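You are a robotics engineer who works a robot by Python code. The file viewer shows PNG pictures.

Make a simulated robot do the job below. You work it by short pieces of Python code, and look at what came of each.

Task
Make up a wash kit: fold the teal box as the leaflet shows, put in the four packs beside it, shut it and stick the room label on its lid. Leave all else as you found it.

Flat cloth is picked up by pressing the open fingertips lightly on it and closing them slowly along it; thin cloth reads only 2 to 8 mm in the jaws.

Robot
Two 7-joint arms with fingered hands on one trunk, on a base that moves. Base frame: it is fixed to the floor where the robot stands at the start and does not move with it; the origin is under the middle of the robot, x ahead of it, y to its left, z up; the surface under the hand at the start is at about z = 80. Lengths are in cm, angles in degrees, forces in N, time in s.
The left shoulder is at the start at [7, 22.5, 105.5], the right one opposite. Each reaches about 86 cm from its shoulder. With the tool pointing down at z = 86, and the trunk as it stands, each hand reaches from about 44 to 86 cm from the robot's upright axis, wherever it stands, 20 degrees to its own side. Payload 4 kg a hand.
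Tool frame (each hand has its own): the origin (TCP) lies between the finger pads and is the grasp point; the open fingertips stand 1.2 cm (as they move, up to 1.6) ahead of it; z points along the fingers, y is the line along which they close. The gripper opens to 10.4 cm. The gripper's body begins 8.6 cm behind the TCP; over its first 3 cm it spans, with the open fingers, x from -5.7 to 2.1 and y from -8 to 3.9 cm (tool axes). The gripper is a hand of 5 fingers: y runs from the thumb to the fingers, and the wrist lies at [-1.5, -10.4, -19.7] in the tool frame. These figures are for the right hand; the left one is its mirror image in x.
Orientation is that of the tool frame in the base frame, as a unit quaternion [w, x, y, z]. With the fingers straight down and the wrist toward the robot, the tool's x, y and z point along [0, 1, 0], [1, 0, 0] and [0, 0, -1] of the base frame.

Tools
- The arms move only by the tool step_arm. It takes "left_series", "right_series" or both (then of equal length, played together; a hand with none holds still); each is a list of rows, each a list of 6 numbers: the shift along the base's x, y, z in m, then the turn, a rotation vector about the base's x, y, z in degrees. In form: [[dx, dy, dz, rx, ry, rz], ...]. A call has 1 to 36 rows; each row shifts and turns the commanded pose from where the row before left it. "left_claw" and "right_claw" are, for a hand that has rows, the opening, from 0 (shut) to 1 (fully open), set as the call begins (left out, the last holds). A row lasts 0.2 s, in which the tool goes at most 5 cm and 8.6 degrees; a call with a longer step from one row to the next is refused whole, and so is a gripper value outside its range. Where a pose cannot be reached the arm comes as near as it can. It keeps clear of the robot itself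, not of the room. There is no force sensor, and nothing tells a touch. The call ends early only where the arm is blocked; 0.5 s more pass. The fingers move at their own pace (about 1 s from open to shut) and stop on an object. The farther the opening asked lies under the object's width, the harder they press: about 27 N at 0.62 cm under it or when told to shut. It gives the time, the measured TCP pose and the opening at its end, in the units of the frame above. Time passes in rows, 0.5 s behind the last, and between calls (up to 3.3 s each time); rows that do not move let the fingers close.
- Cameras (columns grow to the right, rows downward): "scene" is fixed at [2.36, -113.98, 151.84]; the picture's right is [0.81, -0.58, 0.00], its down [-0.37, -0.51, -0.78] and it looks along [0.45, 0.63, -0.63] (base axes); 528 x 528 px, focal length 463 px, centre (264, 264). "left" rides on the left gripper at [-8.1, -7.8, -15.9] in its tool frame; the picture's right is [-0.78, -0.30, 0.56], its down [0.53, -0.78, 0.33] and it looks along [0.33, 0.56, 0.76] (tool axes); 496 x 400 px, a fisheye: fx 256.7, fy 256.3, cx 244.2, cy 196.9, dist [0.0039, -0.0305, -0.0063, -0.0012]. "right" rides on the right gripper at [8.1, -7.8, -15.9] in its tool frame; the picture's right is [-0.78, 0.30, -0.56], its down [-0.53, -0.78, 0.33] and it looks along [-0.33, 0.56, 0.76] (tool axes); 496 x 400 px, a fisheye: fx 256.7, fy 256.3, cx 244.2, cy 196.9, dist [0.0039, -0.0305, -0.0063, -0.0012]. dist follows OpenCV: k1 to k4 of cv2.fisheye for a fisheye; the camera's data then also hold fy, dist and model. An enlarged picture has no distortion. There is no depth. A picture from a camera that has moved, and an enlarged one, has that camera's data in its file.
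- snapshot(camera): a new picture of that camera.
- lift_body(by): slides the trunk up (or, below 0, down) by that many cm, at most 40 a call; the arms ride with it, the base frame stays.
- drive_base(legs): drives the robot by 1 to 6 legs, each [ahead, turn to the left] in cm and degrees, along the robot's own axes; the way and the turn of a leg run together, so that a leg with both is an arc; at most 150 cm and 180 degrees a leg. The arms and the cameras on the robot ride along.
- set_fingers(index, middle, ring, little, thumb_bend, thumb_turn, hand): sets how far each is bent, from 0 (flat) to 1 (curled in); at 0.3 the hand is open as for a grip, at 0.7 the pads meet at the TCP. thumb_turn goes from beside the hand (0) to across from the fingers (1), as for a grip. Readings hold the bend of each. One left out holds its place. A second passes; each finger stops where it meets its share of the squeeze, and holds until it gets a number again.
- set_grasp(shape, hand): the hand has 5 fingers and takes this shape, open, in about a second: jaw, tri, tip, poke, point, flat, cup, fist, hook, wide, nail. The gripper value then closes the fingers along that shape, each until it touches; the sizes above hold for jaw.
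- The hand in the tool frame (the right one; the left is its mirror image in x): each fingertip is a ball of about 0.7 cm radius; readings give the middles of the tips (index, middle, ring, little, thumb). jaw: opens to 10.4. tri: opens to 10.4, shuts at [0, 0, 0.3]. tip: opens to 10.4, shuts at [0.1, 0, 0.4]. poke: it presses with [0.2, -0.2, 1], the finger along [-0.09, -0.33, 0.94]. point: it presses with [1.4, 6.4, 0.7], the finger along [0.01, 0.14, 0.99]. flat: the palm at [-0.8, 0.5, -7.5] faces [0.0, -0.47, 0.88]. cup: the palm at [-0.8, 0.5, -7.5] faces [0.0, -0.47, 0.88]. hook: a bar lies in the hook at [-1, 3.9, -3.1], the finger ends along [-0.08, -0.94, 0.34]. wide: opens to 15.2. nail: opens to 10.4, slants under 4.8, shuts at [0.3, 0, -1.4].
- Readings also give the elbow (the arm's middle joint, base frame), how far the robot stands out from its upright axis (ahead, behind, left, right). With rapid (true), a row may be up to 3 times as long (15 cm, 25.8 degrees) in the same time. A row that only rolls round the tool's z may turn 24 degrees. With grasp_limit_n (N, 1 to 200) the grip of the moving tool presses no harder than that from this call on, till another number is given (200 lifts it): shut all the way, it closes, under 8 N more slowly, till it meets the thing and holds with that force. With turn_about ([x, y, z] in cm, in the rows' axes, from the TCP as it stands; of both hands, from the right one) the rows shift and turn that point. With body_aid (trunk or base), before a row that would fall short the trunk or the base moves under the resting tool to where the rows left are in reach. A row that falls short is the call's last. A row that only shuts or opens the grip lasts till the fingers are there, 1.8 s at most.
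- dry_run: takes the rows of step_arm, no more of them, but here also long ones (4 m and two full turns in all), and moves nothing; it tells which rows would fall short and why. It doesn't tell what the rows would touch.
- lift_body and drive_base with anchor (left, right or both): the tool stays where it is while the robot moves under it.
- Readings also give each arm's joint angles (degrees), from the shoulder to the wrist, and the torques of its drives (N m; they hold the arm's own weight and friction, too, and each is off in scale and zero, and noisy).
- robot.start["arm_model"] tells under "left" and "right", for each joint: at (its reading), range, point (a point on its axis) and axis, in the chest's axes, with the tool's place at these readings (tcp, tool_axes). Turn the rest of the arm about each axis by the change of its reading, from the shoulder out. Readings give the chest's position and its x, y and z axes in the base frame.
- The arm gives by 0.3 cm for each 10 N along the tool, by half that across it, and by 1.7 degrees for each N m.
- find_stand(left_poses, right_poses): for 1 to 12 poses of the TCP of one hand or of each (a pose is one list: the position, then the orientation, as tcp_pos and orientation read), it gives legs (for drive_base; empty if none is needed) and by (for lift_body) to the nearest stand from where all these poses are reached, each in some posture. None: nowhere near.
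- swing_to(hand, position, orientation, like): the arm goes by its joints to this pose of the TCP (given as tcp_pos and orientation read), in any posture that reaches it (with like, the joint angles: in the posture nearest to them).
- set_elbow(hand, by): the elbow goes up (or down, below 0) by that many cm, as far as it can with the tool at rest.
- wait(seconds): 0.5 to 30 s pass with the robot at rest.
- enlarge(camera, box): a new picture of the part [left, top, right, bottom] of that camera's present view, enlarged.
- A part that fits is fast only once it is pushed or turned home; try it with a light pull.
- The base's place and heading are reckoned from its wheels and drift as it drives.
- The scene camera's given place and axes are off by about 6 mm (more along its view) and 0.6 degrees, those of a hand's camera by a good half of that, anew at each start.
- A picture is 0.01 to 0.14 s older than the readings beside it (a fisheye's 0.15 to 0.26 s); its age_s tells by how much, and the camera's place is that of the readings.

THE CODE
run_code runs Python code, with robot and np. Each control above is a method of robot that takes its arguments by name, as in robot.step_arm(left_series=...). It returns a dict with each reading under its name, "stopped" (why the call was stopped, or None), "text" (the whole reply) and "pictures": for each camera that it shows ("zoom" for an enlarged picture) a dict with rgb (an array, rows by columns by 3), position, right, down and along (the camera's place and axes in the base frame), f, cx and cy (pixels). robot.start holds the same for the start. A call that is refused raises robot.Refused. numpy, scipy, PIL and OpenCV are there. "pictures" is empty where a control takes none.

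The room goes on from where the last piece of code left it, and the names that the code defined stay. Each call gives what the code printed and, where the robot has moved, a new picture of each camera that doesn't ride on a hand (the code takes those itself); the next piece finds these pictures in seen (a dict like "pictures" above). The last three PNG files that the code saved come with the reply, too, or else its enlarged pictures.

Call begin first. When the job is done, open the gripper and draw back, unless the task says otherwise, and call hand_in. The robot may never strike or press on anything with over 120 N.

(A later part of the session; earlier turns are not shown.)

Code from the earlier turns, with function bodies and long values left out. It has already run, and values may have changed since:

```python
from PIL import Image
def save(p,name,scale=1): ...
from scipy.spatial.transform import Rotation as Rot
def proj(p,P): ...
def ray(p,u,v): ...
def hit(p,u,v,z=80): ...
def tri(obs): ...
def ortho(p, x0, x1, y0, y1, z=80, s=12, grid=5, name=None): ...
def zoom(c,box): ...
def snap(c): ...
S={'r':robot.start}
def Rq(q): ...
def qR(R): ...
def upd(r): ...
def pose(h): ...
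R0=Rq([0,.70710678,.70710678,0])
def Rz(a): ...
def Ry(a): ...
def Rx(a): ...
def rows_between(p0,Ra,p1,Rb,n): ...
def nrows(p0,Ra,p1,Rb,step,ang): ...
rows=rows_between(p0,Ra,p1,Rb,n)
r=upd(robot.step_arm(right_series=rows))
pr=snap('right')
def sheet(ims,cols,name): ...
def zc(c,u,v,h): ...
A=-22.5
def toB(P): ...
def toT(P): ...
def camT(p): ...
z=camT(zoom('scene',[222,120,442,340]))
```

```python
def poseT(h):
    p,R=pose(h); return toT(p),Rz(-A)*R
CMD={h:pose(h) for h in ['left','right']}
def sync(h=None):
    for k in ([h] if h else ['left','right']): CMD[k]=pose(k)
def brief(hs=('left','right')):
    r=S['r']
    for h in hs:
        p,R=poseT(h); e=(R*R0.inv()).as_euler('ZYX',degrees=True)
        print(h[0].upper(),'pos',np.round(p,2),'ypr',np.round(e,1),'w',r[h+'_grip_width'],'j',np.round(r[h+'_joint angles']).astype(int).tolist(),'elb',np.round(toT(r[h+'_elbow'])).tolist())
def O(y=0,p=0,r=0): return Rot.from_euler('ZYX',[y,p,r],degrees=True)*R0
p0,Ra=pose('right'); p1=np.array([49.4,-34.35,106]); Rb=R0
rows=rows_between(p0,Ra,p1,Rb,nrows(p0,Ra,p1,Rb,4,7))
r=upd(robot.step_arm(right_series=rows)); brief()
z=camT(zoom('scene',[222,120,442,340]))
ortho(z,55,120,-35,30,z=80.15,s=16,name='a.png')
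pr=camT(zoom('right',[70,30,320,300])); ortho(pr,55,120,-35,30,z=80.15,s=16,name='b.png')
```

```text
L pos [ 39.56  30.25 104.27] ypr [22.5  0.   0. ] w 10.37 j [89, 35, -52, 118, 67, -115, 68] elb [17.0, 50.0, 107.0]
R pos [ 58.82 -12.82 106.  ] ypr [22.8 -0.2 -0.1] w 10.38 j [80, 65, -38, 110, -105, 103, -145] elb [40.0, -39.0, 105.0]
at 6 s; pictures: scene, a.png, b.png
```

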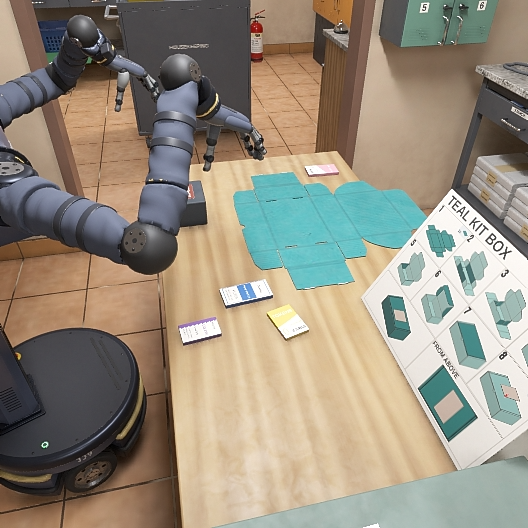

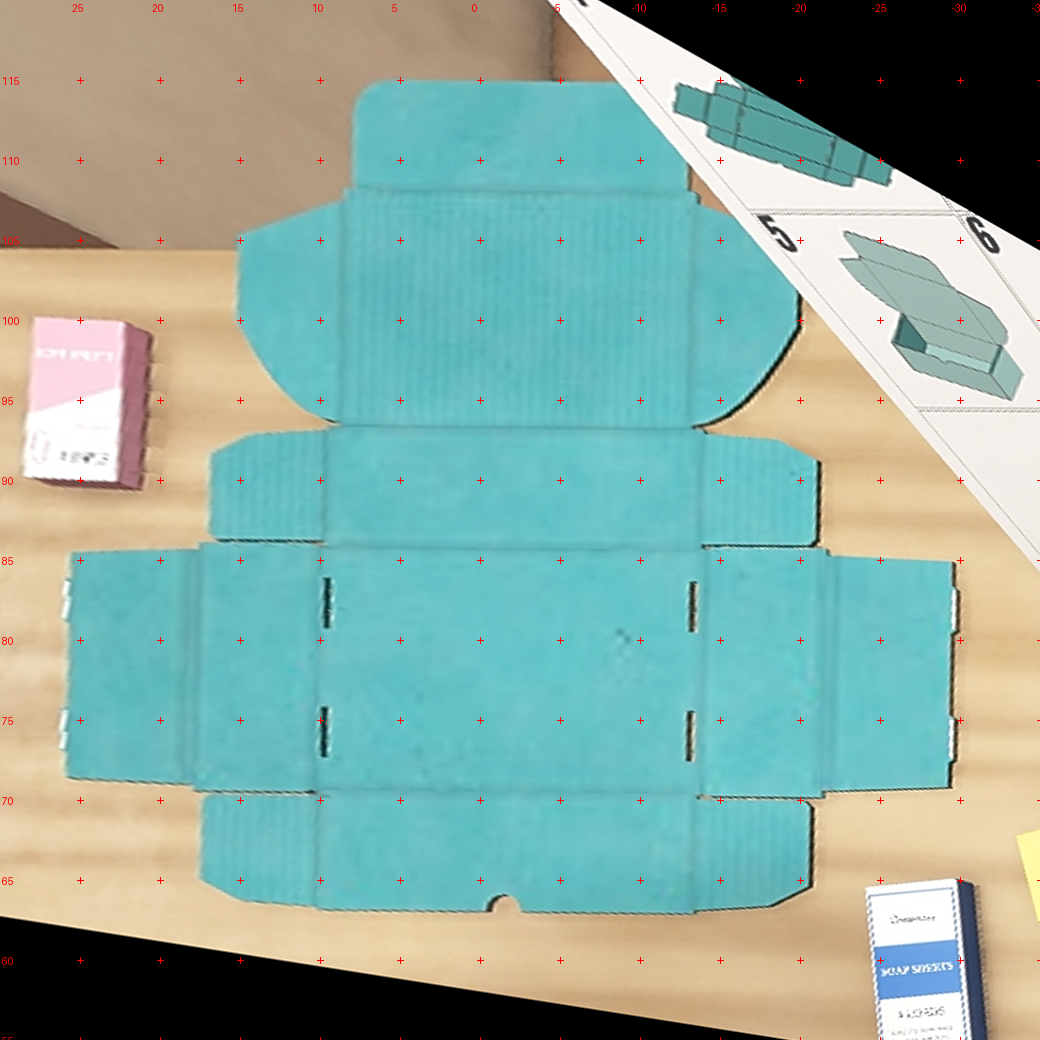

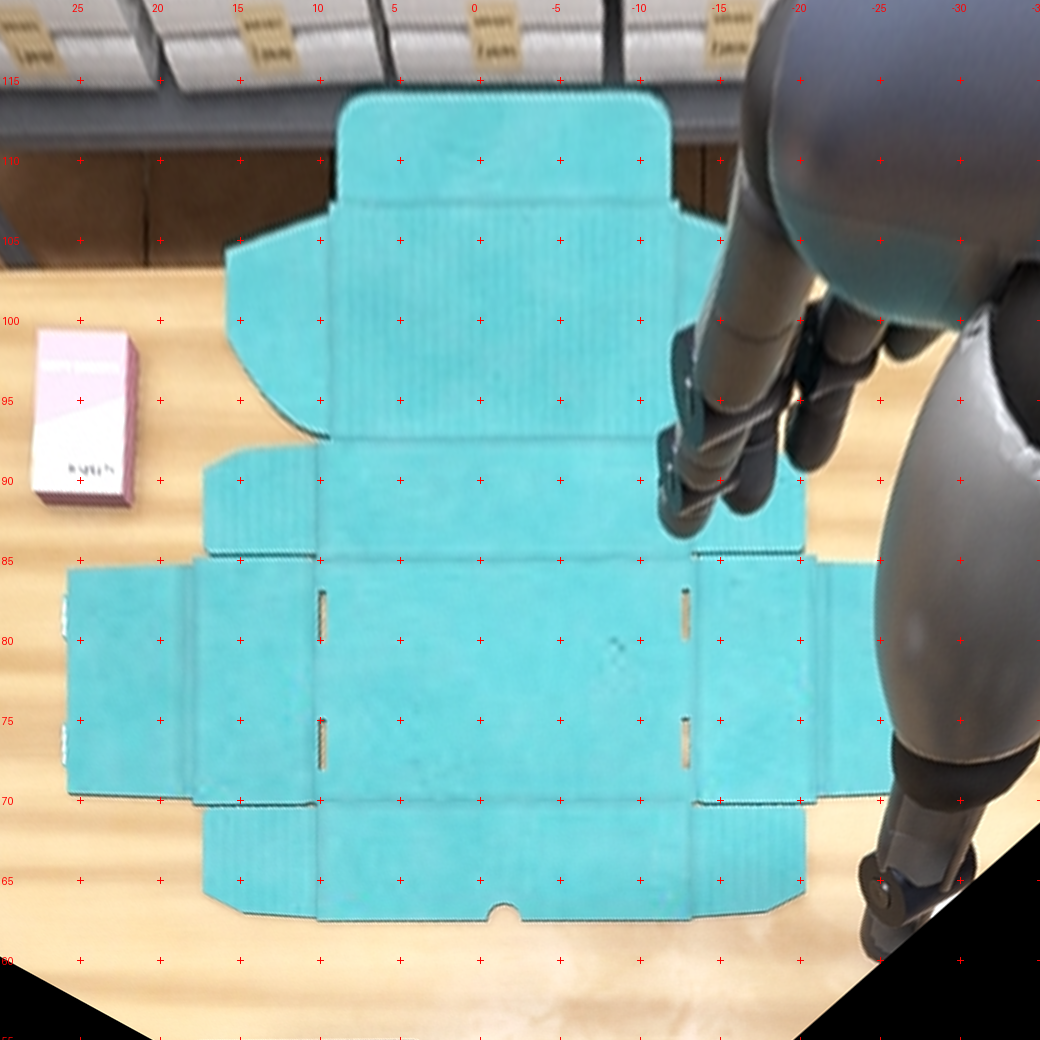

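```python
r=upd(robot.drive_base(legs=[[0,-22.6]])); brief(); print(r['robot x, y, heading'])
pl=snap('left'); pr=snap('right'); save(pl,'a.png',2); save(pr,'b.png',2)
```

```text
L pos [ 48.08  12.87 104.18] ypr [0.1 0.  0. ] w 10.37 j [89, 35, -52, 118, 67, -115, 68] elb [35.0, 40.0, 107.0]
R pos [ 49.41 -34.34 105.92] ypr [ 0.1 -0.2 -0.1] w 10.38 j [80, 65, -38, 110, -105, 103, -145] elb [22.0, -52.0, 105.0]
[-0.01, 0.26, -22.4]
at 8 s; pictures: scene, a.png, b.png
```

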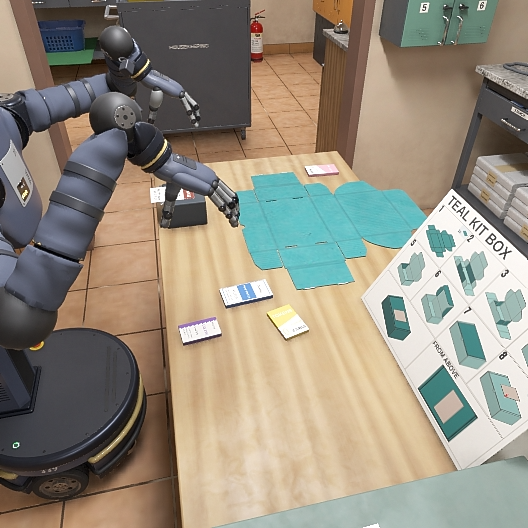

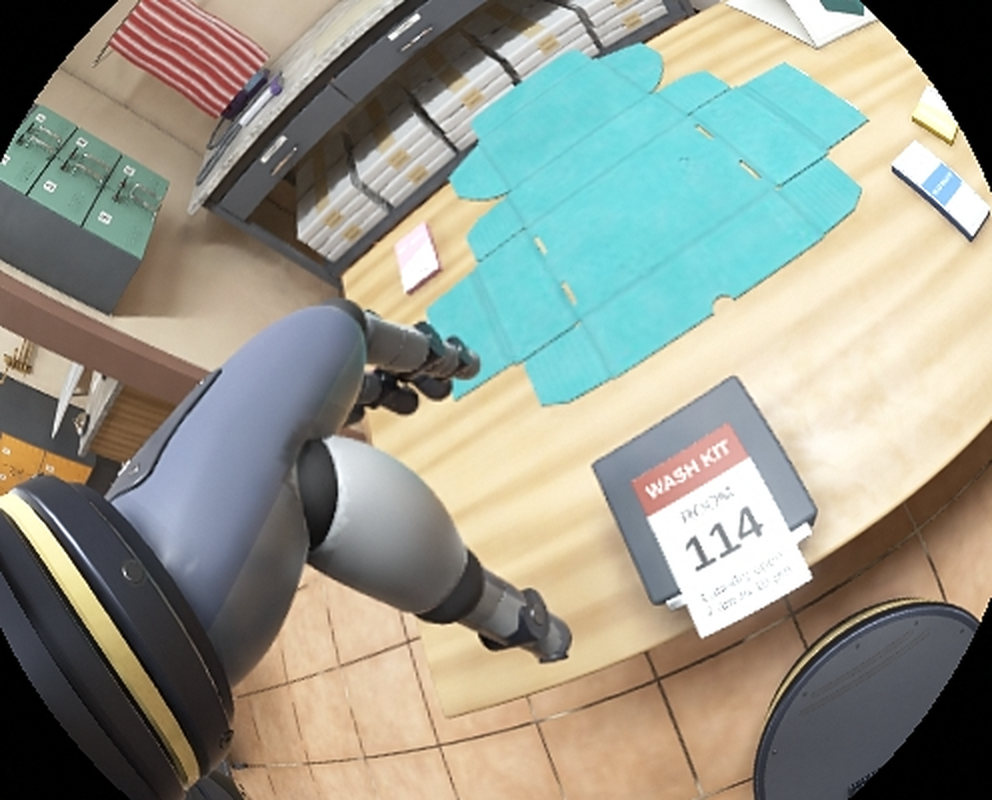

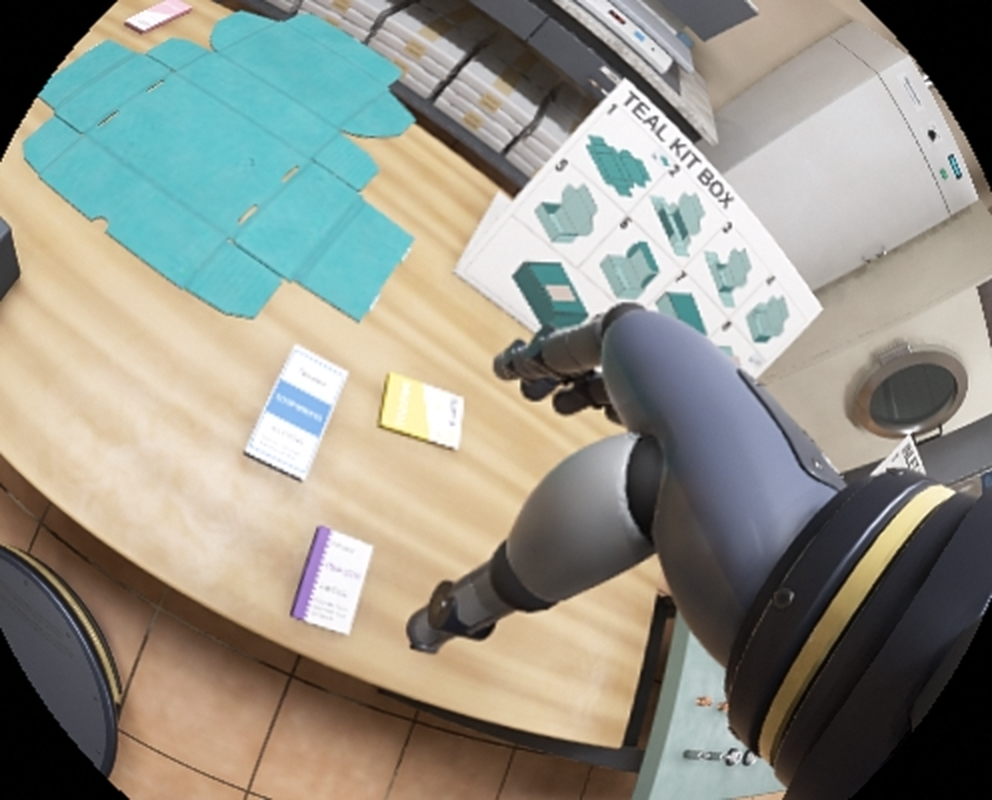

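```python
Z=[[0,0,0,0,0,0]]
def look_at(c,PT,half_cm,pic=None):
    p=pic or (robot.start['pictures']['scene'] if c=='scene' else snap(c))
    PB=toB(PT); uv=proj(p,PB)[0]; h=half_cm/np.linalg.norm(PB-p['position'])*p['f']
    W,H=(528,528) if c=='scene' else (496,400)
    h=max(h,12)
    u=min(max(uv[0],h),W-h); v=min(max(uv[1],h),H-h)
    return camT(zoom(c,[round(u-h),round(v-h),round(u+h),round(v+h)]))
ims=[]
r=upd(robot.set_grasp(shape='nail',hand='right')); print(r['right_bend'],r['right_fingertips'],r['right_grip_width'])
p,_=poseT('right')
ims.append(look_at('scene',p+[0,0,4],9))
for c in [0.46,0.3,0.15,0.0]:
    r=upd(robot.step_arm(right_series=Z*3,right_claw=c)); print(c,r['right_bend'],r['right_fingertips'],r['right_grip_width'],poseT('right')[0])
    if c in (0.46,0.15,0.0): ims.append(look_at('scene',p+[0,0,2],6))
sheet(ims,2,'a.png')
```

```text
[0.31, 0.9, 0.92, 0.92, 0.3, 0.97] [[-0.02, 5.6, 0.34], [-0.89, -0.27, -4.21], [-2.57, -0.65, -4.98], [-3.65, -0.89, -5.63], [-0.05, -5.81, 0.2]] 10.15
0.46 [0.6, 0.93, 0.95, 0.96, 0.38, 1.0] [[0.07, 3.14, -1.39], [-0.86, -0.4, -4.68], [-2.54, -0.75, -5.49], [-3.59, -0.8, -6.24], [0.15, -3.16, -1.44]] 4.79 [ 49.4306485  -34.30502425 105.93      ]
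0.3 [0.7, 0.93, 0.95, 0.96, 0.5, 1.0] [[0.22, 2.25, -1.37], [-0.86, -0.4, -4.68], [-2.54, -0.75, -5.49], [-3.59, -0.8, -6.24], [0.23, -2.31, -1.53]] 3.11 [ 49.4306485  -34.30502425 105.93      ]
0.15 [0.73, 0.93, 0.95, 0.96, 0.5, 1.0] [[0.31, 1.52, -1.39], [-0.86, -0.4, -4.68], [-2.54, -0.75, -5.49], [-3.5, -0.81, -6.15], [0.16, -1.51, -1.53]] 1.59 [ 49.4306485  -34.30502425 105.93      ]
0.0 [0.77, 0.95, 0.97, 0.98, 0.51, 1.0] [[0.38, 0.32, -1.34], [-0.82, -0.42, -5.1], [-2.36, -0.7, -5.9], [-3.62, -0.78, -6.51], [0.26, -0.71, -1.52]] 0.01 [ 49.4306485  -34.30502425 105.93      ]
at 16 s; pictures: scene, a.png
```

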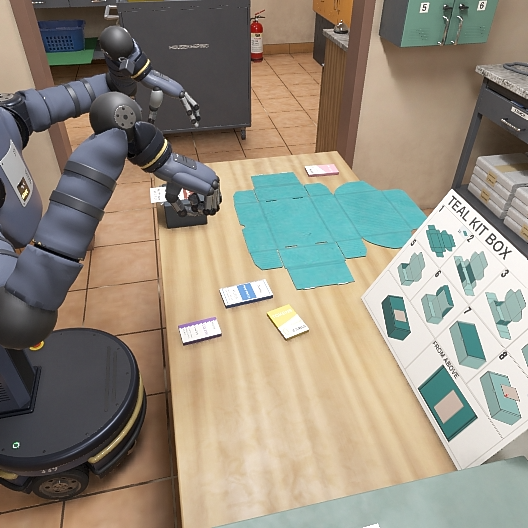

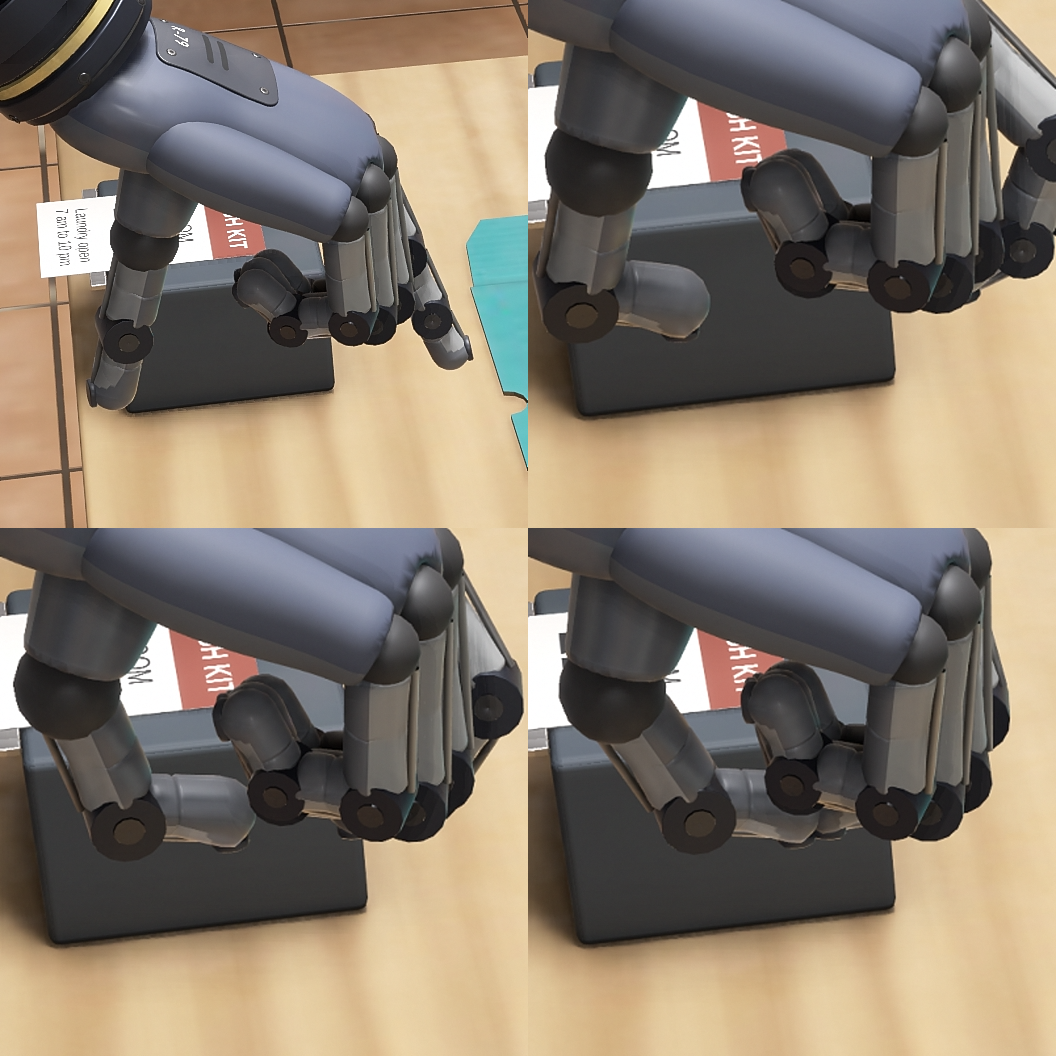

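```python
r=upd(robot.step_arm(right_series=Z*3,right_claw=0.44))
def tipsT(h):
    p,R=poseT(h); return p+R.apply(np.array(S['r'][h+'_fingertips']))
t=tipsT('right'); print(t)
pr=snap('right'); pl=snap('left')
ims=[look_at('right',t[4],3,pr),look_at('right',t[0],3,pr),look_at('scene',t[4],2.5),pr]
print(proj(pl,toB(t[0])))
sheet(ims,2,'a.png')
```

```text
[[ 52.36576525 -34.15824707 107.34945275]
 [ 49.05599675 -35.0950316  110.63054512]
 [ 48.70541186 -36.80366155 111.44317907]
 [ 48.58420771 -37.82216388 112.18504331]
 [ 46.35547404 -34.19545728 107.43953539]]
[[-1000.            19.72045186]]
at 17 s; pictures: scene, a.png
```

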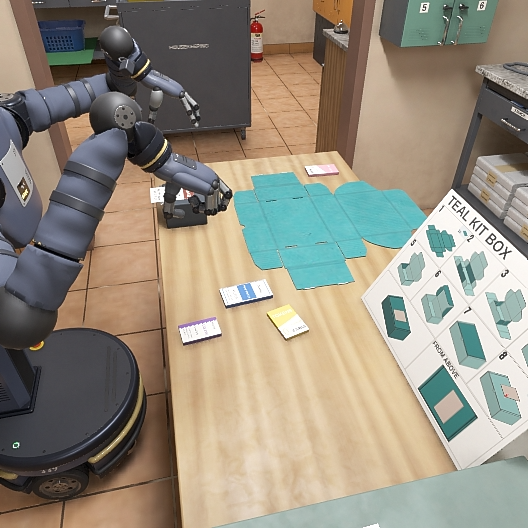

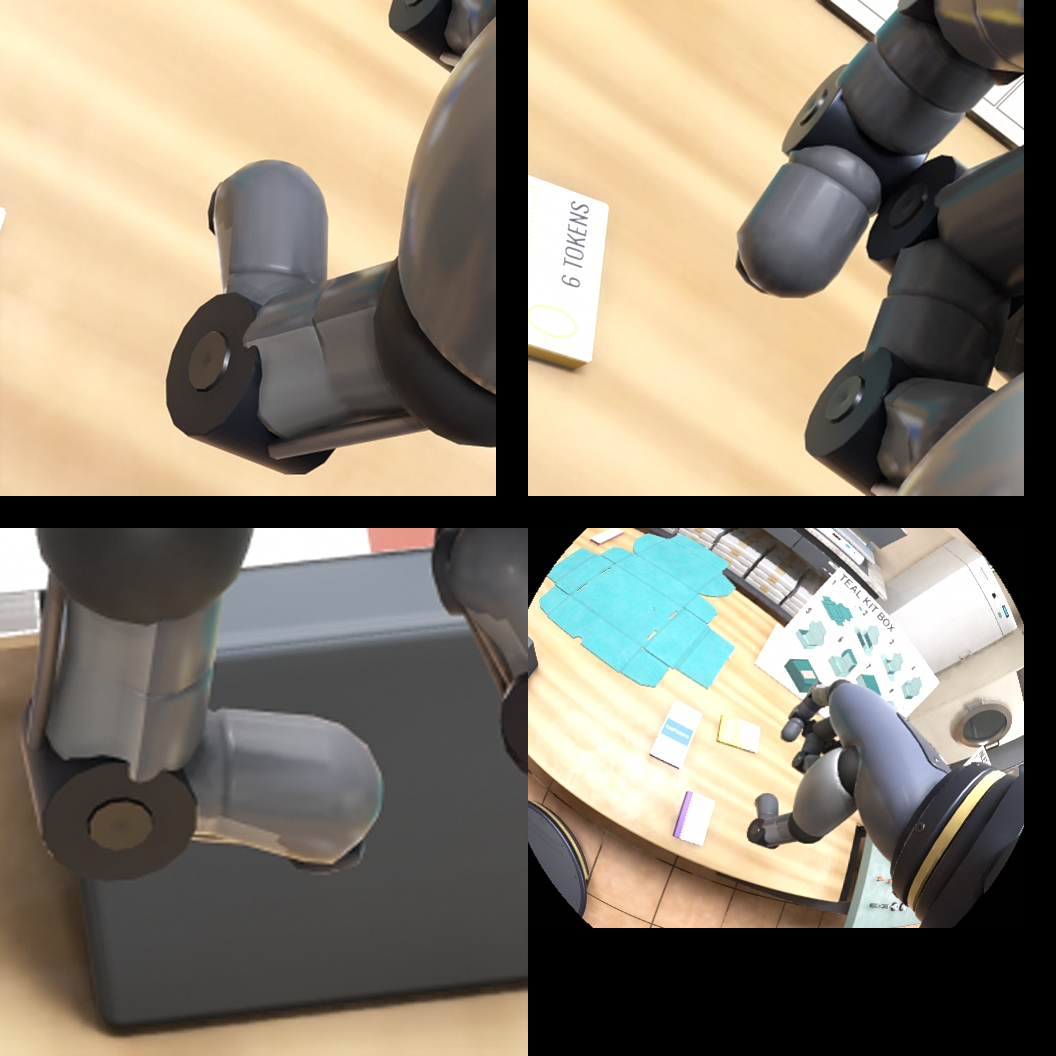

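```python
r=upd(robot.set_grasp(shape='jaw',hand='right'))
FT={}
ims=[]
for b in [0,0.15,0.3,0.45,0.6,0.7,0.85,1.0]:
    r=upd(robot.set_fingers(index=b,middle=b,ring=b,little=b,thumb_bend=0.0,thumb_turn=0.0,hand='right'))
    FT[b]=np.array(r['right_fingertips']); print(b,r['right_bend'],r['right_fingertips'])
    if b in (0,0.45,0.7): ims.append(look_at('scene',p+[0,0,6],13))
r=upd(robot.set_fingers(index=0,middle=0,ring=0,little=0,hand='right'))
TH={}
for tt in [0,0.33,0.66,1.0]:
    for b in [0,0.3,0.6,1.0]:
        r=upd(robot.set_fingers(thumb_bend=b,thumb_turn=tt,hand='right')); TH[(tt,b)]=r['right_fingertips'][4]; print(tt,b,r['right_bend'][4:],r['right_fingertips'][4])
        if tt==1.0 and b==0: ims.append(look_at('scene',p+[0,0,6],13))
sheet(ims,2,'a.png')
```

```text
0 [0.04, 0.05, 0.0, 0.2, 0.05, 0.68] [[1.11, 9.18, -2.03], [-1.15, 10.01, -1.38], [-3.32, 9.74, -2.42], [-4.94, 6.3, -2.24], [4.87, -7.81, -1.78]]
0.15 [0.16, 0.15, 0.15, 0.15, 0.05, 0.31] [[0.9, 7.91, -0.85], [-0.95, 8.46, -0.39], [-2.95, 7.98, -0.87], [-4.97, 6.72, -2.69], [9.03, -6.48, -4.97]]
0.3 [0.31, 0.3, 0.3, 0.29, 0.0, 0.05] [[0.58, 5.61, 0.46], [-1.12, 5.91, 0.39], [-2.75, 5.85, 0.02], [-4.49, 5.7, -1.96], [10.72, -4.73, -8.95]]
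0.45 [0.32, 0.45, 0.45, 0.45, 0.0, 0.05] [[0.75, 5.58, 0.36], [-1.03, 3.91, 0.4], [-2.77, 3.99, 0.07], [-4.24, 4.02, -1.17], [10.72, -4.73, -8.95]]
0.6 [0.56, 0.6, 0.6, 0.46, 0.0, 0.05] [[0.65, 2.32, 0.63], [-1.22, 1.91, 0.43], [-2.8, 2.11, -0.01], [-4.47, 3.91, -1.22], [10.72, -4.73, -8.95]]
0.7 [0.69, 0.7, 0.69, 0.54, 0.0, 0.05] [[0.56, 0.66, 0.42], [-1.16, 0.69, 0.38], [-2.86, 0.79, 0.09], [-4.18, 2.63, -0.84], [10.72, -4.73, -8.95]]
0.85 [0.77, 0.81, 0.81, 0.68, 0.0, 0.05] [[0.52, -0.78, -0.66], [-0.95, -1.25, -1.89], [-2.48, -1.49, -1.99], [-4.09, 0.95, -0.96], [10.72, -4.73, -8.95]]
1.0 [0.85, 0.93, 0.93, 0.76, 0.0, 0.05] [[0.4, -1.79, -2.71], [-1.05, -1.68, -4.64], [-2.37, -2.09, -4.92], [-3.56, -0.79, -1.59], [10.72, -4.73, -8.95]]
0 0 [0.0, 0.05] [10.72, -4.73, -8.95]
0 0.3 [0.29, 0.01] [10.77, -2.78, -8.03]
0 0.6 [0.41, 0.13] [9.6, 0.52, -6.59]
0 1.0 [1.0, 0.19] [4.53, 4.3, -5.33]
0.33 0 [0.22, 0.31] [9.01, -5.83, -4.48]
0.33 0.3 [0.34, 0.31] [8.94, -4.74, -3.79]
0.33 0.6 [0.45, 0.29] [7.99, -1.32, -2.87]
0.33 1.0 [1.0, 0.28] [3.67, 3.75, -4.18]
0.66 0 [0.15, 0.41] [7.94, -6.51, -3.25]
0.66 0.3 [0.32, 0.68] [5.15, -6.0, -0.96]
0.66 0.6 [0.32, 0.75] [4.68, -3.52, -0.21]
0.66 1.0 [0.83, 0.43] [3.7, 2.08, -1.3]
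1.0 0 [0.07, 0.64] [5.14, -7.37, -1.57]
1.0 0.3 [0.3, 0.98] [0.01, -6.01, 0.2]
1.0 0.6 [0.32, 1.0] [-0.15, -3.33, 0.57]
1.0 1.0 [0.76, 0.85] [0.49, 1.76, -0.49]
at 48 s; pictures: scene, a.png
```

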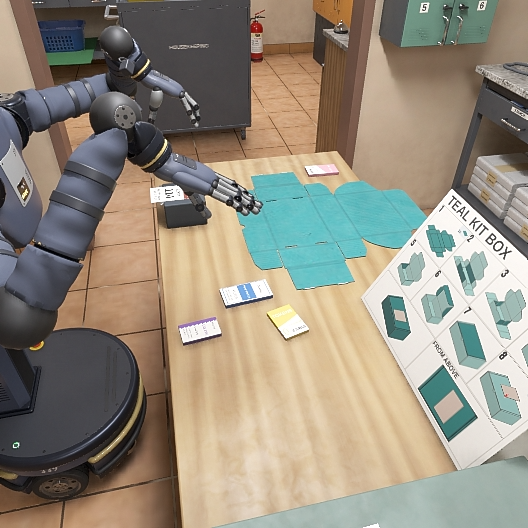

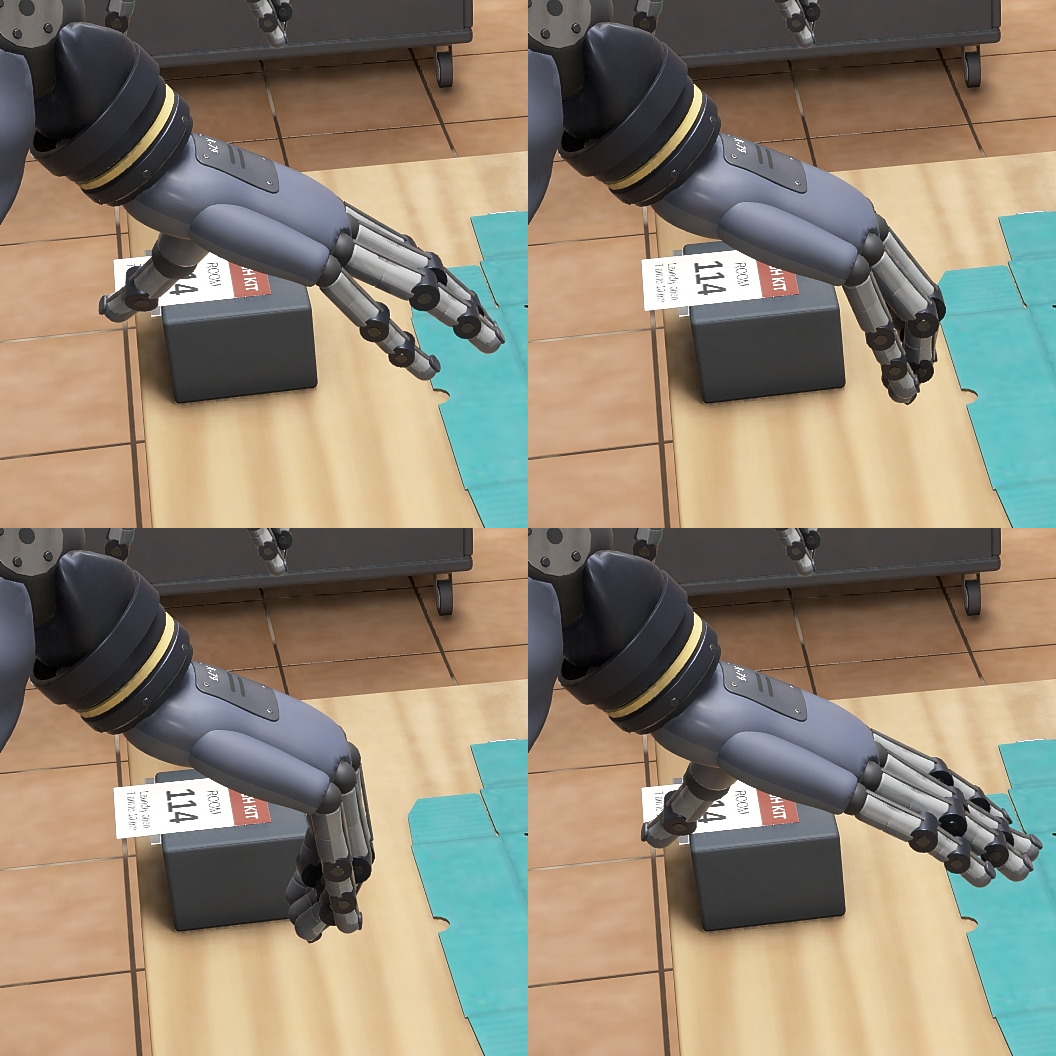

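```python
CMD={h:poseT(h) for h in ['left','right']}
def sync(h=None):
    for k in ([h] if h else ['left','right']): CMD[k]=poseT(k)
def _norm(h,W):
    if W is None: return None
    if isinstance(W,tuple): W=[W]
    out=[]; p,R=CMD[h]
    for w in W:
        p=np.array(w[0],float) if w[0] is not None else p
        R=w[1] if len(w)>1 and w[1] is not None else R
        out.append((p,R))
    return out
def build(L=None,R=None,step=3,ang=6):
    W={'left':_norm('left',L),'right':_norm('right',R)}; W={k:v for k,v in W.items() if v}
    m=max(len(v) for v in W.values())
    for k in W: W[k]=W[k]+[W[k][-1]]*(m-len(W[k]))
    cur={k:CMD[k] for k in W}; rows={k:[] for k in W}; poses={k:[] for k in W}
    for i in range(m):
        n=max(nrows(*cur[k],*W[k][i],step,ang) for k in W)
        for k in W:
            (p0,Ra),(p1,Rb)=cur[k],W[k][i]
            rows[k]+=rows_between(toB(p0),Rz(A)*Ra,toB(p1),Rz(A)*Rb,n)
            rv=(Rb*Ra.inv()).as_rotvec()
            poses[k]+=[(p0+(p1-p0)*(j+1)/n,Rot.from_rotvec(rv*(j+1)/n)*Ra) for j in range(n)]
            cur[k]=W[k][i]
    return rows,poses
def dry(L=None,R=None):
    rows,_=build(L,R,step=1000,ang=170)
    t=robot.dry_run(**{k+'_series':v for k,v in rows.items()})['text']
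    print('\n'.join(l for l in t.split('\n') if 'fingertips at' not in l))
class Stop(Exception): pass
def move(L=None,R=None,step=3,ang=6,lc=None,rc=None,hold=0,quiet=False,**kw):
    rows,poses=build(L,R,step,ang)
    for k in rows: rows[k]+=Z*hold; poses[k]+=[poses[k][-1]]*hold
    n=len(next(iter(rows.values())))
    for i in range(0,n,36):
        a={k+'_series':v[i:i+36] for k,v in rows.items()}
        if lc is not None and i==0: a['left_claw']=lc
        if rc is not None and i==0: a['right_claw']=rc
        r=upd(robot.step_arm(**a,**kw))
        for k in rows: CMD[k]=poses[k][min(i+36,n)-1]
        if r.get('stopped'):
            brief(list(rows)); 
            for k in rows: sync(k)
            raise Stop(r['stopped'])
    if not quiet:
        for k in rows: err(k)
    return r
def err(k):
    p,R=poseT(k); e=(R*R0.inv()).as_euler('ZYX',degrees=True); r=S['r']
    print(k[0].upper(),np.round(p,2),'ypr',np.round(e,1),'err',np.round(p-CMD[k][0],2),np.round((R*CMD[k][1].inv()).as_rotvec(degrees=True),1),'j',np.round(r[k+'_joint angles']).astype(int).tolist(),'elb',np.round(toT(r[k+'_elbow'])).astype(int).tolist())
def shape(h,s):
    r=upd(robot.set_grasp(shape=s,hand=h)); r=upd(robot.wait(seconds=1)); print(h,s,r[h+'_fingertips']); return r
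def fing(h,wait=1.0,**k):
    r=upd(robot.set_fingers(hand=h,**k))
    if wait: r=upd(robot.wait(seconds=wait))
    print(h,r[h+'_bend'],r[h+'_fingertips']); return r
shape('right','nail'); shape('left','poke')
r=upd(robot.drive_base(legs=[[14,0]])); sync(); brief(); print(r['robot x, y, heading'])
dry(L=([80,5,90],O(-70)),R=([64,-8,90],O(0)))
```

```text
right nail [[0.18, 5.86, 0.21], [-0.93, -0.38, -4.68], [-2.56, -0.65, -5.5], [-3.56, -0.78, -6.04], [0.03, -5.94, 0.12]]
left poke [[-0.18, -0.03, 0.3], [0.95, -0.38, -4.67], [2.55, -0.65, -5.46], [3.65, -0.81, -6.09], [-0.64, -0.27, -4.06]]
L pos [ 61.97  12.61 104.12] ypr [-0.2  0.1 -0.1] w 0.0 j [89, 35, -52, 118, 67, -115, 68] elb [49.0, 40.0, 107.0]
R pos [ 63.16 -34.58 105.85] ypr [-0.3 -0.1 -0.1] w 9.69 j [80, 65, -38, 110, -105, 103, -145] elb [36.0, -52.0, 105.0]
[12.55, -5.19, -22.6]
every row is in reach
at 56 s; pictures: scene
```

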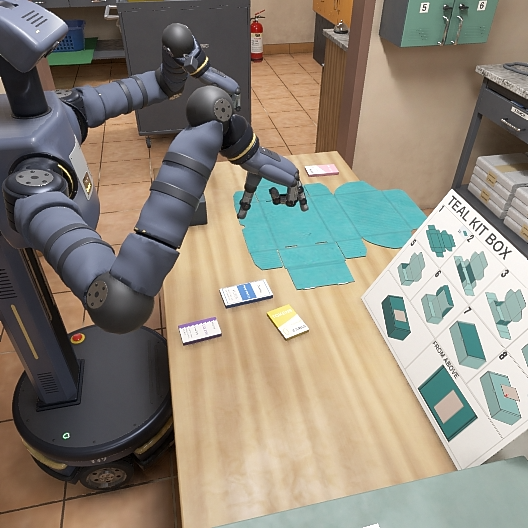

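```python
move(L=[([80,5,92],O(-70)),([80,5,82.5],None)],step=3)
for z in [82.0,81.6,81.3,81.1,80.9,80.7]:
    r=move(L=([80,5,z],None),hold=1,quiet=True)
    print(z,np.round(poseT('left')[0],2),r['left_fingertips'][0],np.round(tipsT('left')[0],2),r['left_joint torques'])
r=move(L=(None,None),hold=2)
pl=camT(snap('left')); save(pl,'a.png',2)
```

```text
L [79.93  5.27 82.46] ypr [-69.9  -0.1   0. ] err [-0.07  0.27 -0.04] [-0.1 -0.   0.1] j [72, 18, -59, 60, 84, -72, -38] elb [51, 31, 97]
82.0 [79.82  5.33 82.1 ] [-0.18, -0.03, 0.3] [79.64  5.3  81.8 ] [15.71, -0.45, 7.9, 2.13, 0.54, 0.89, -0.06]
81.6 [79.92  5.24 81.62] [-0.18, -0.03, 0.3] [79.74  5.21 81.32] [15.49, -0.86, 8.17, 2.22, 0.53, 0.9, 0.02]
81.3 [79.89  5.26 81.47] [-0.23, -0.19, 0.26] [79.61  5.36 81.21] [15.4, -0.72, 7.64, 1.91, 0.48, 0.7, 0.02]
81.1 [79.9   5.27 81.49] [-0.2, 0.01, 0.35] [79.71  5.19 81.14] [13.62, -0.85, 6.67, 2.23, 0.3, 0.65, 0.01]
80.9 [79.88  5.24 81.49] [-0.2, 0.01, 0.35] [79.69  5.16 81.14] [13.03, -0.6, 5.56, 1.89, 0.26, 0.44, 0.01]
80.7 [79.87  5.22 81.49] [-0.2, 0.01, 0.35] [79.69  5.14 81.14] [9.81, -0.97, 4.0, 1.16, -0.2, 0.28, -0.05]
L [79.87  5.22 81.49] ypr [-69.9  -0.2   0.2] err [-0.13  0.22  0.79] [-0.1 -0.3  0.1] j [70, 18, -58, 59, 83, -70, -38] elb [51, 31, 96]
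at 70 s; pictures: scene, a.png
```

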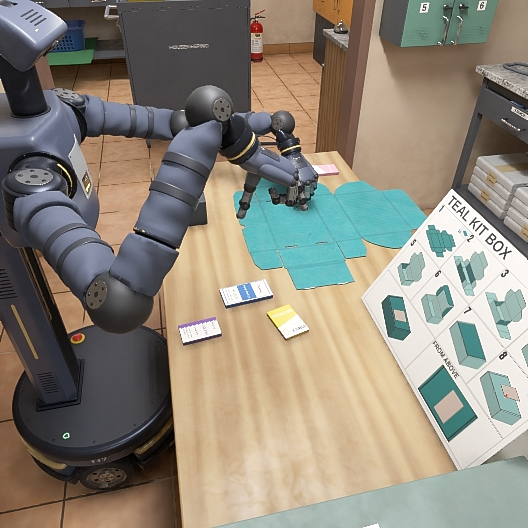

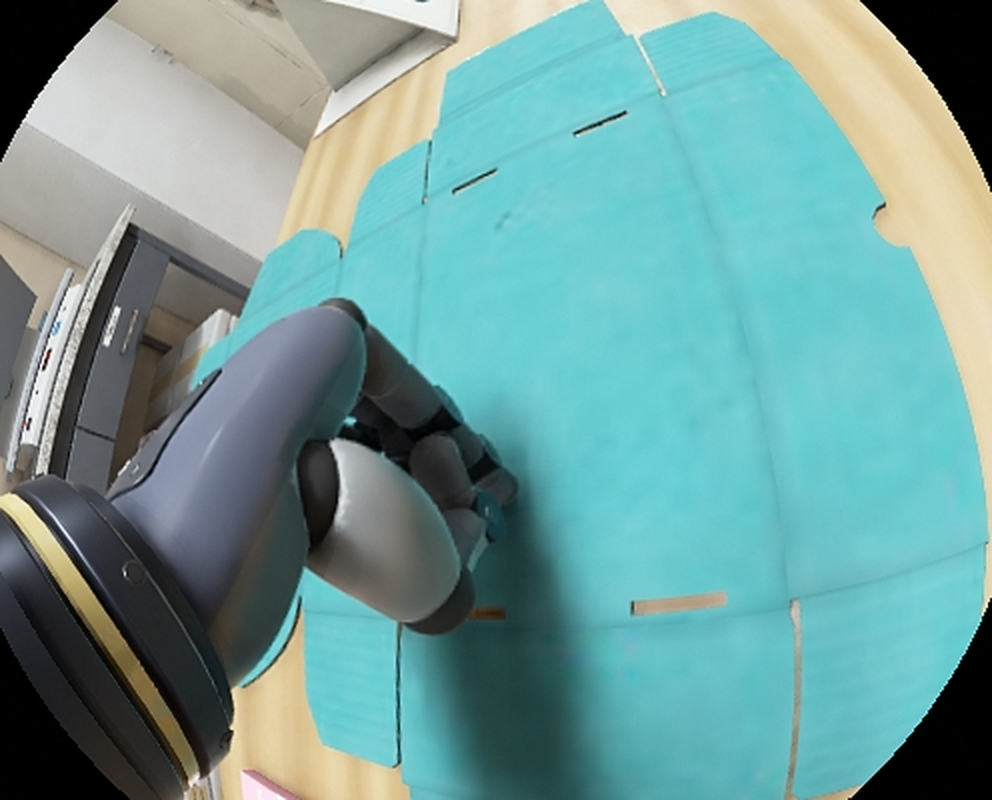

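```python
move(L=([80,5,81.0],None))
move(R=[([63,-20,98],O(0)),([63,-9,88],O(0))],rc=0.46)
fing('right',index=0.0)
sync('right')
ZT=80.28
pr=camT(snap('right')); pl=camT(snap('left'))
ortho(pr,55,95,-25,20,z=80.45,s=20,name='a.png'); ortho(pl,55,95,-25,20,z=80.45,s=20,name='b.png'); save(pr,'c.png',2)
print(tipsT('right'))
```

```text
L [79.86  5.28 81.09] ypr [-69.8   0.1  -0. ] err [-0.14  0.28  0.09] [0.1 0.  0.2] j [70, 18, -59, 59, 83, -71, -38] elb [51, 31, 96]
R [62.94 -9.01 88.14] ypr [ 0.2 -0.3 -0.2] err [-0.06 -0.01  0.14] [-0.2 -0.3  0.2] j [75, 35, -69, 123, -132, 101, -104] elb [48, -40, 99]
right [0.11, 0.93, 0.95, 0.96, 0.39, 1.0] [[1.09, 8.59, -1.66], [-0.93, -0.38, -4.68], [-2.56, -0.65, -5.5], [-3.65, -0.83, -6.18], [0.07, -3.2, -1.36]]
[[ 71.35945213  -7.89645891  89.8334934 ]
 [ 62.37783939  -9.9590662   92.78950146]
 [ 62.11070959 -11.58830566  93.61194929]
 [ 61.93160599 -12.67743068  94.29358599]
 [ 59.57810294  -8.9842739   89.44494532]]
at 78 s; pictures: scene, a.png, b.png, c.png
```

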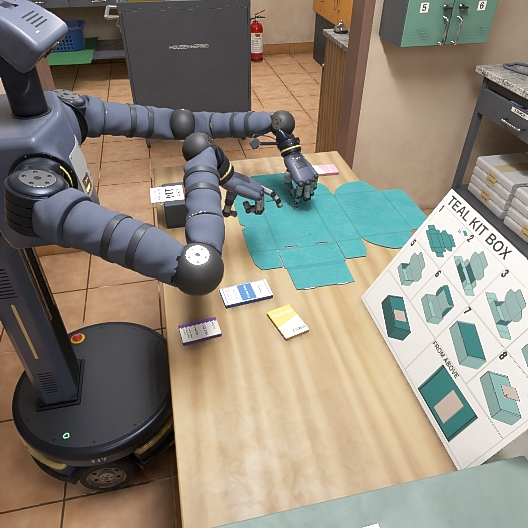

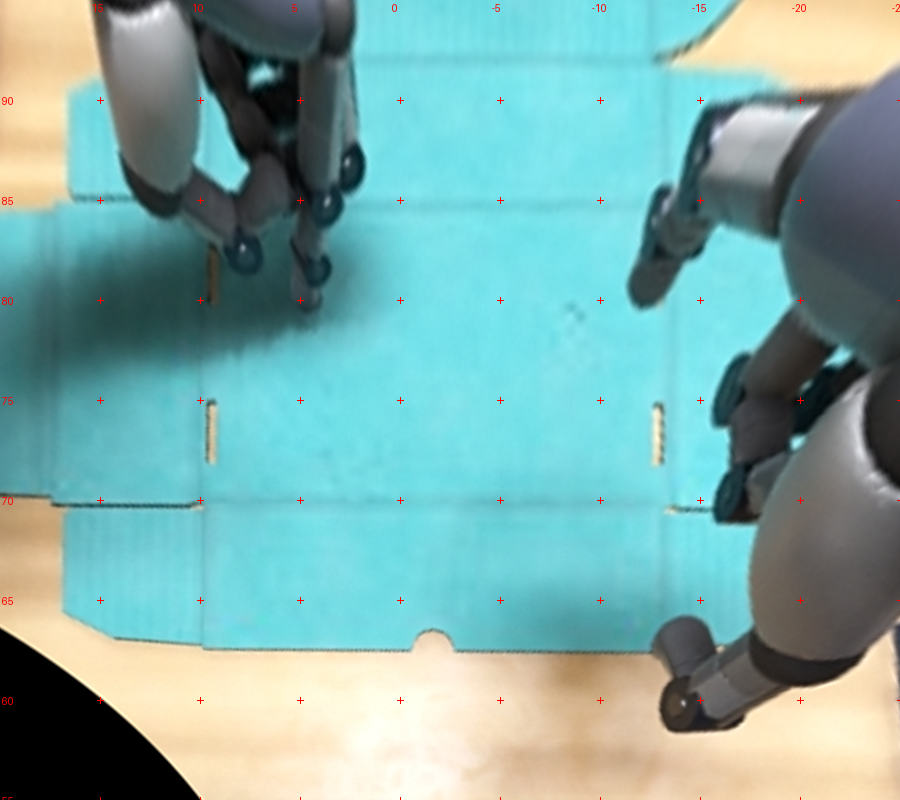

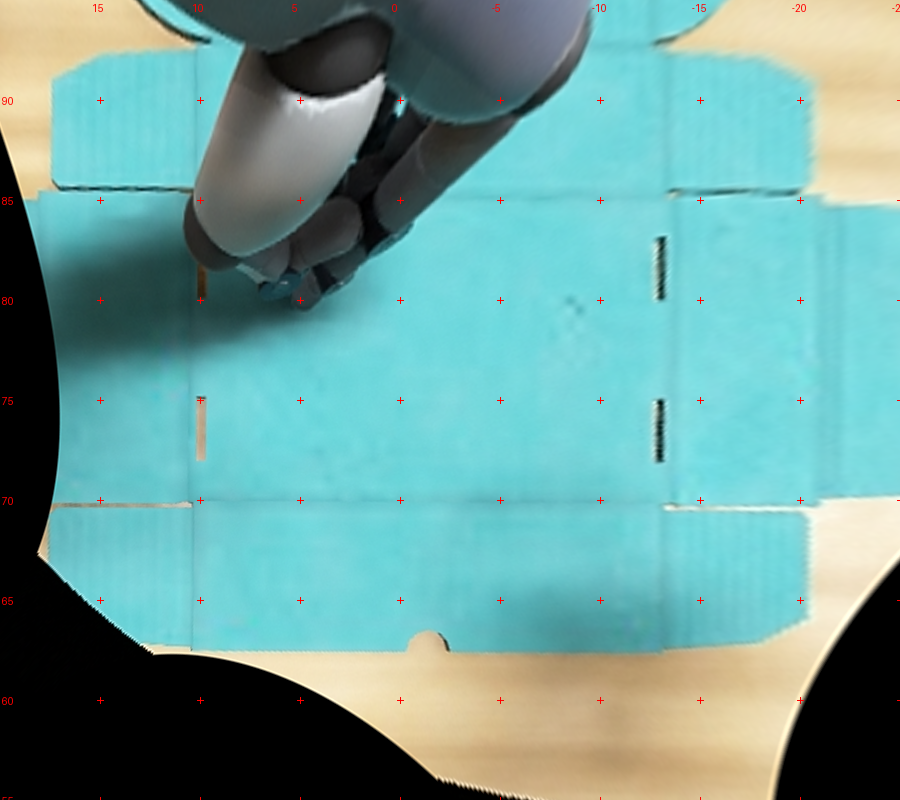

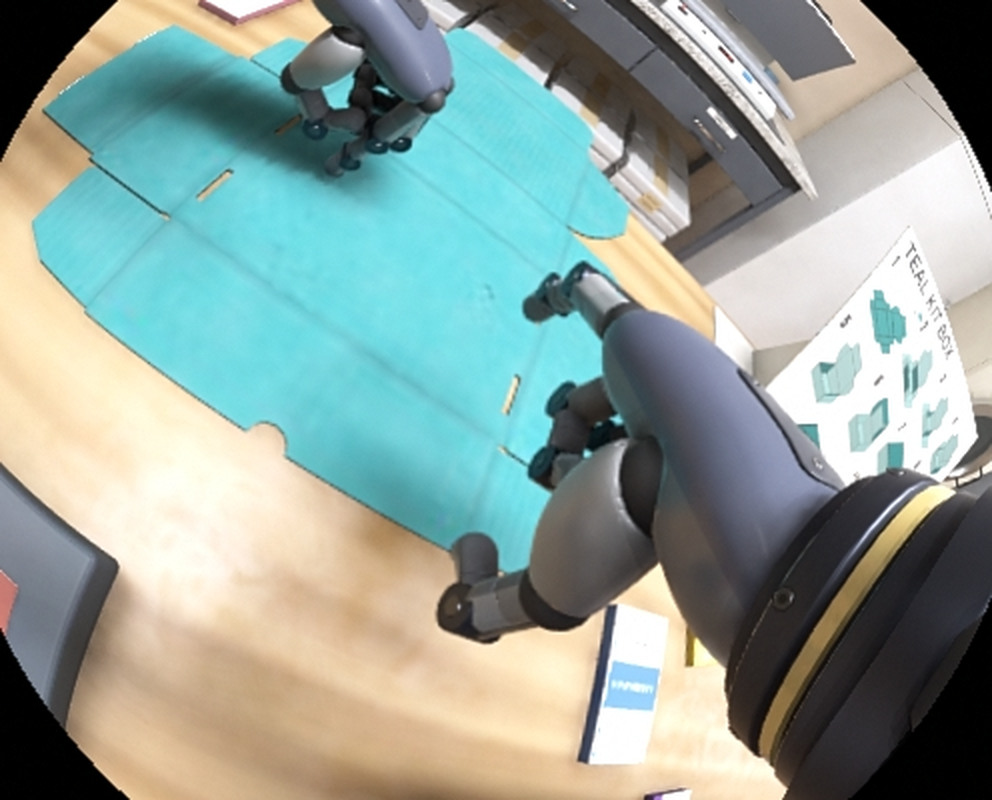

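```python
print(S['r']['left_fingertips'],S['r']['left_bend'],tipsT('left')[0],S['r']['left_joint torques'])
move(R=([64.3,-8,81],O(0)),step=2)
for z in [80.3,80.0,79.8,79.6,79.4]:
    r=move(R=([64.3,-8,z],None),hold=1,quiet=True)
    print(z,np.round(poseT('right')[0],2),r['right_fingertips'][4],np.round(tipsT('right')[[0,4]],2).tolist(),r['right_joint torques'])
err('right'); err('left')
t=tipsT('right')
sheet([look_at('right',t[4],4),look_at('scene',t[4],6),look_at('right',tipsT('left')[0],5),look_at('scene',tipsT('left')[0],6)],2,'a.png')
```

```text
[[-0.23, 0.16, 0.33], [0.95, -0.38, -4.67], [2.55, -0.65, -5.46], [3.65, -0.81, -6.09], [-0.64, -0.27, -4.06]] [0.7, 0.93, 0.95, 0.96, 1.0, 1.0] [79.70095669  4.96675654 81.04969266] [12.58, -0.37, 5.83, 1.89, 0.12, 0.38, 0.01]
R [64.22 -7.96 80.93] ypr [-0.2  0.3  0.1] err [-0.08  0.04 -0.07] [ 0.1  0.3 -0.2] j [68, 34, -76, 118, -141, 93, -103] elb [47, -39, 96]
80.3 [64.35 -8.01 80.33] [0.07, -3.2, -1.36] [[73.96, -6.83, 82.71], [61.16, -7.93, 81.71]] [11.0, 0.4, 7.39, 1.1, -0.9, -0.15, 0.06]
80.0 [64.29 -7.94 80.05] [0.07, -3.2, -1.36] [[73.9, -6.75, 82.43], [61.1, -7.86, 81.43]] [10.45, 0.45, 7.31, 0.95, -1.09, -0.25, 0.11]
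79.8 [64.19 -7.94 79.77] [0.07, -3.2, -1.36] [[73.8, -6.74, 82.15], [61.0, -7.86, 81.15]] [10.31, 0.58, 7.29, 1.01, -1.08, -0.23, 0.11]
79.6 [64.38 -7.96 79.62] [0.07, -3.2, -1.36] [[74.14, -6.82, 82.0], [61.19, -7.88, 81.0]] [10.44, 0.1, 7.42, 1.16, -1.03, -0.16, 0.08]
79.4 [64.28 -7.87 79.38] [0.07, -3.2, -1.36] [[74.04, -6.71, 81.78], [61.09, -7.79, 80.75]] [10.67, 0.35, 7.29, 1.24, -0.94, -0.13, 0.06]
R [64.28 -7.87 79.38] ypr [-0.2  0.3  0. ] err [-0.02  0.13 -0.02] [ 0.   0.3 -0.2] j [67, 34, -77, 118, -143, 91, -103] elb [47, -40, 95]
L [79.81  5.22 81.33] ypr [-69.9  -0.1   0.1] err [-0.19  0.22  0.33] [-0.1 -0.1  0.1] j [71, 18, -60, 59, 84, -70, -38] elb [51, 31, 96]
at 83 s; pictures: scene, a.png
```

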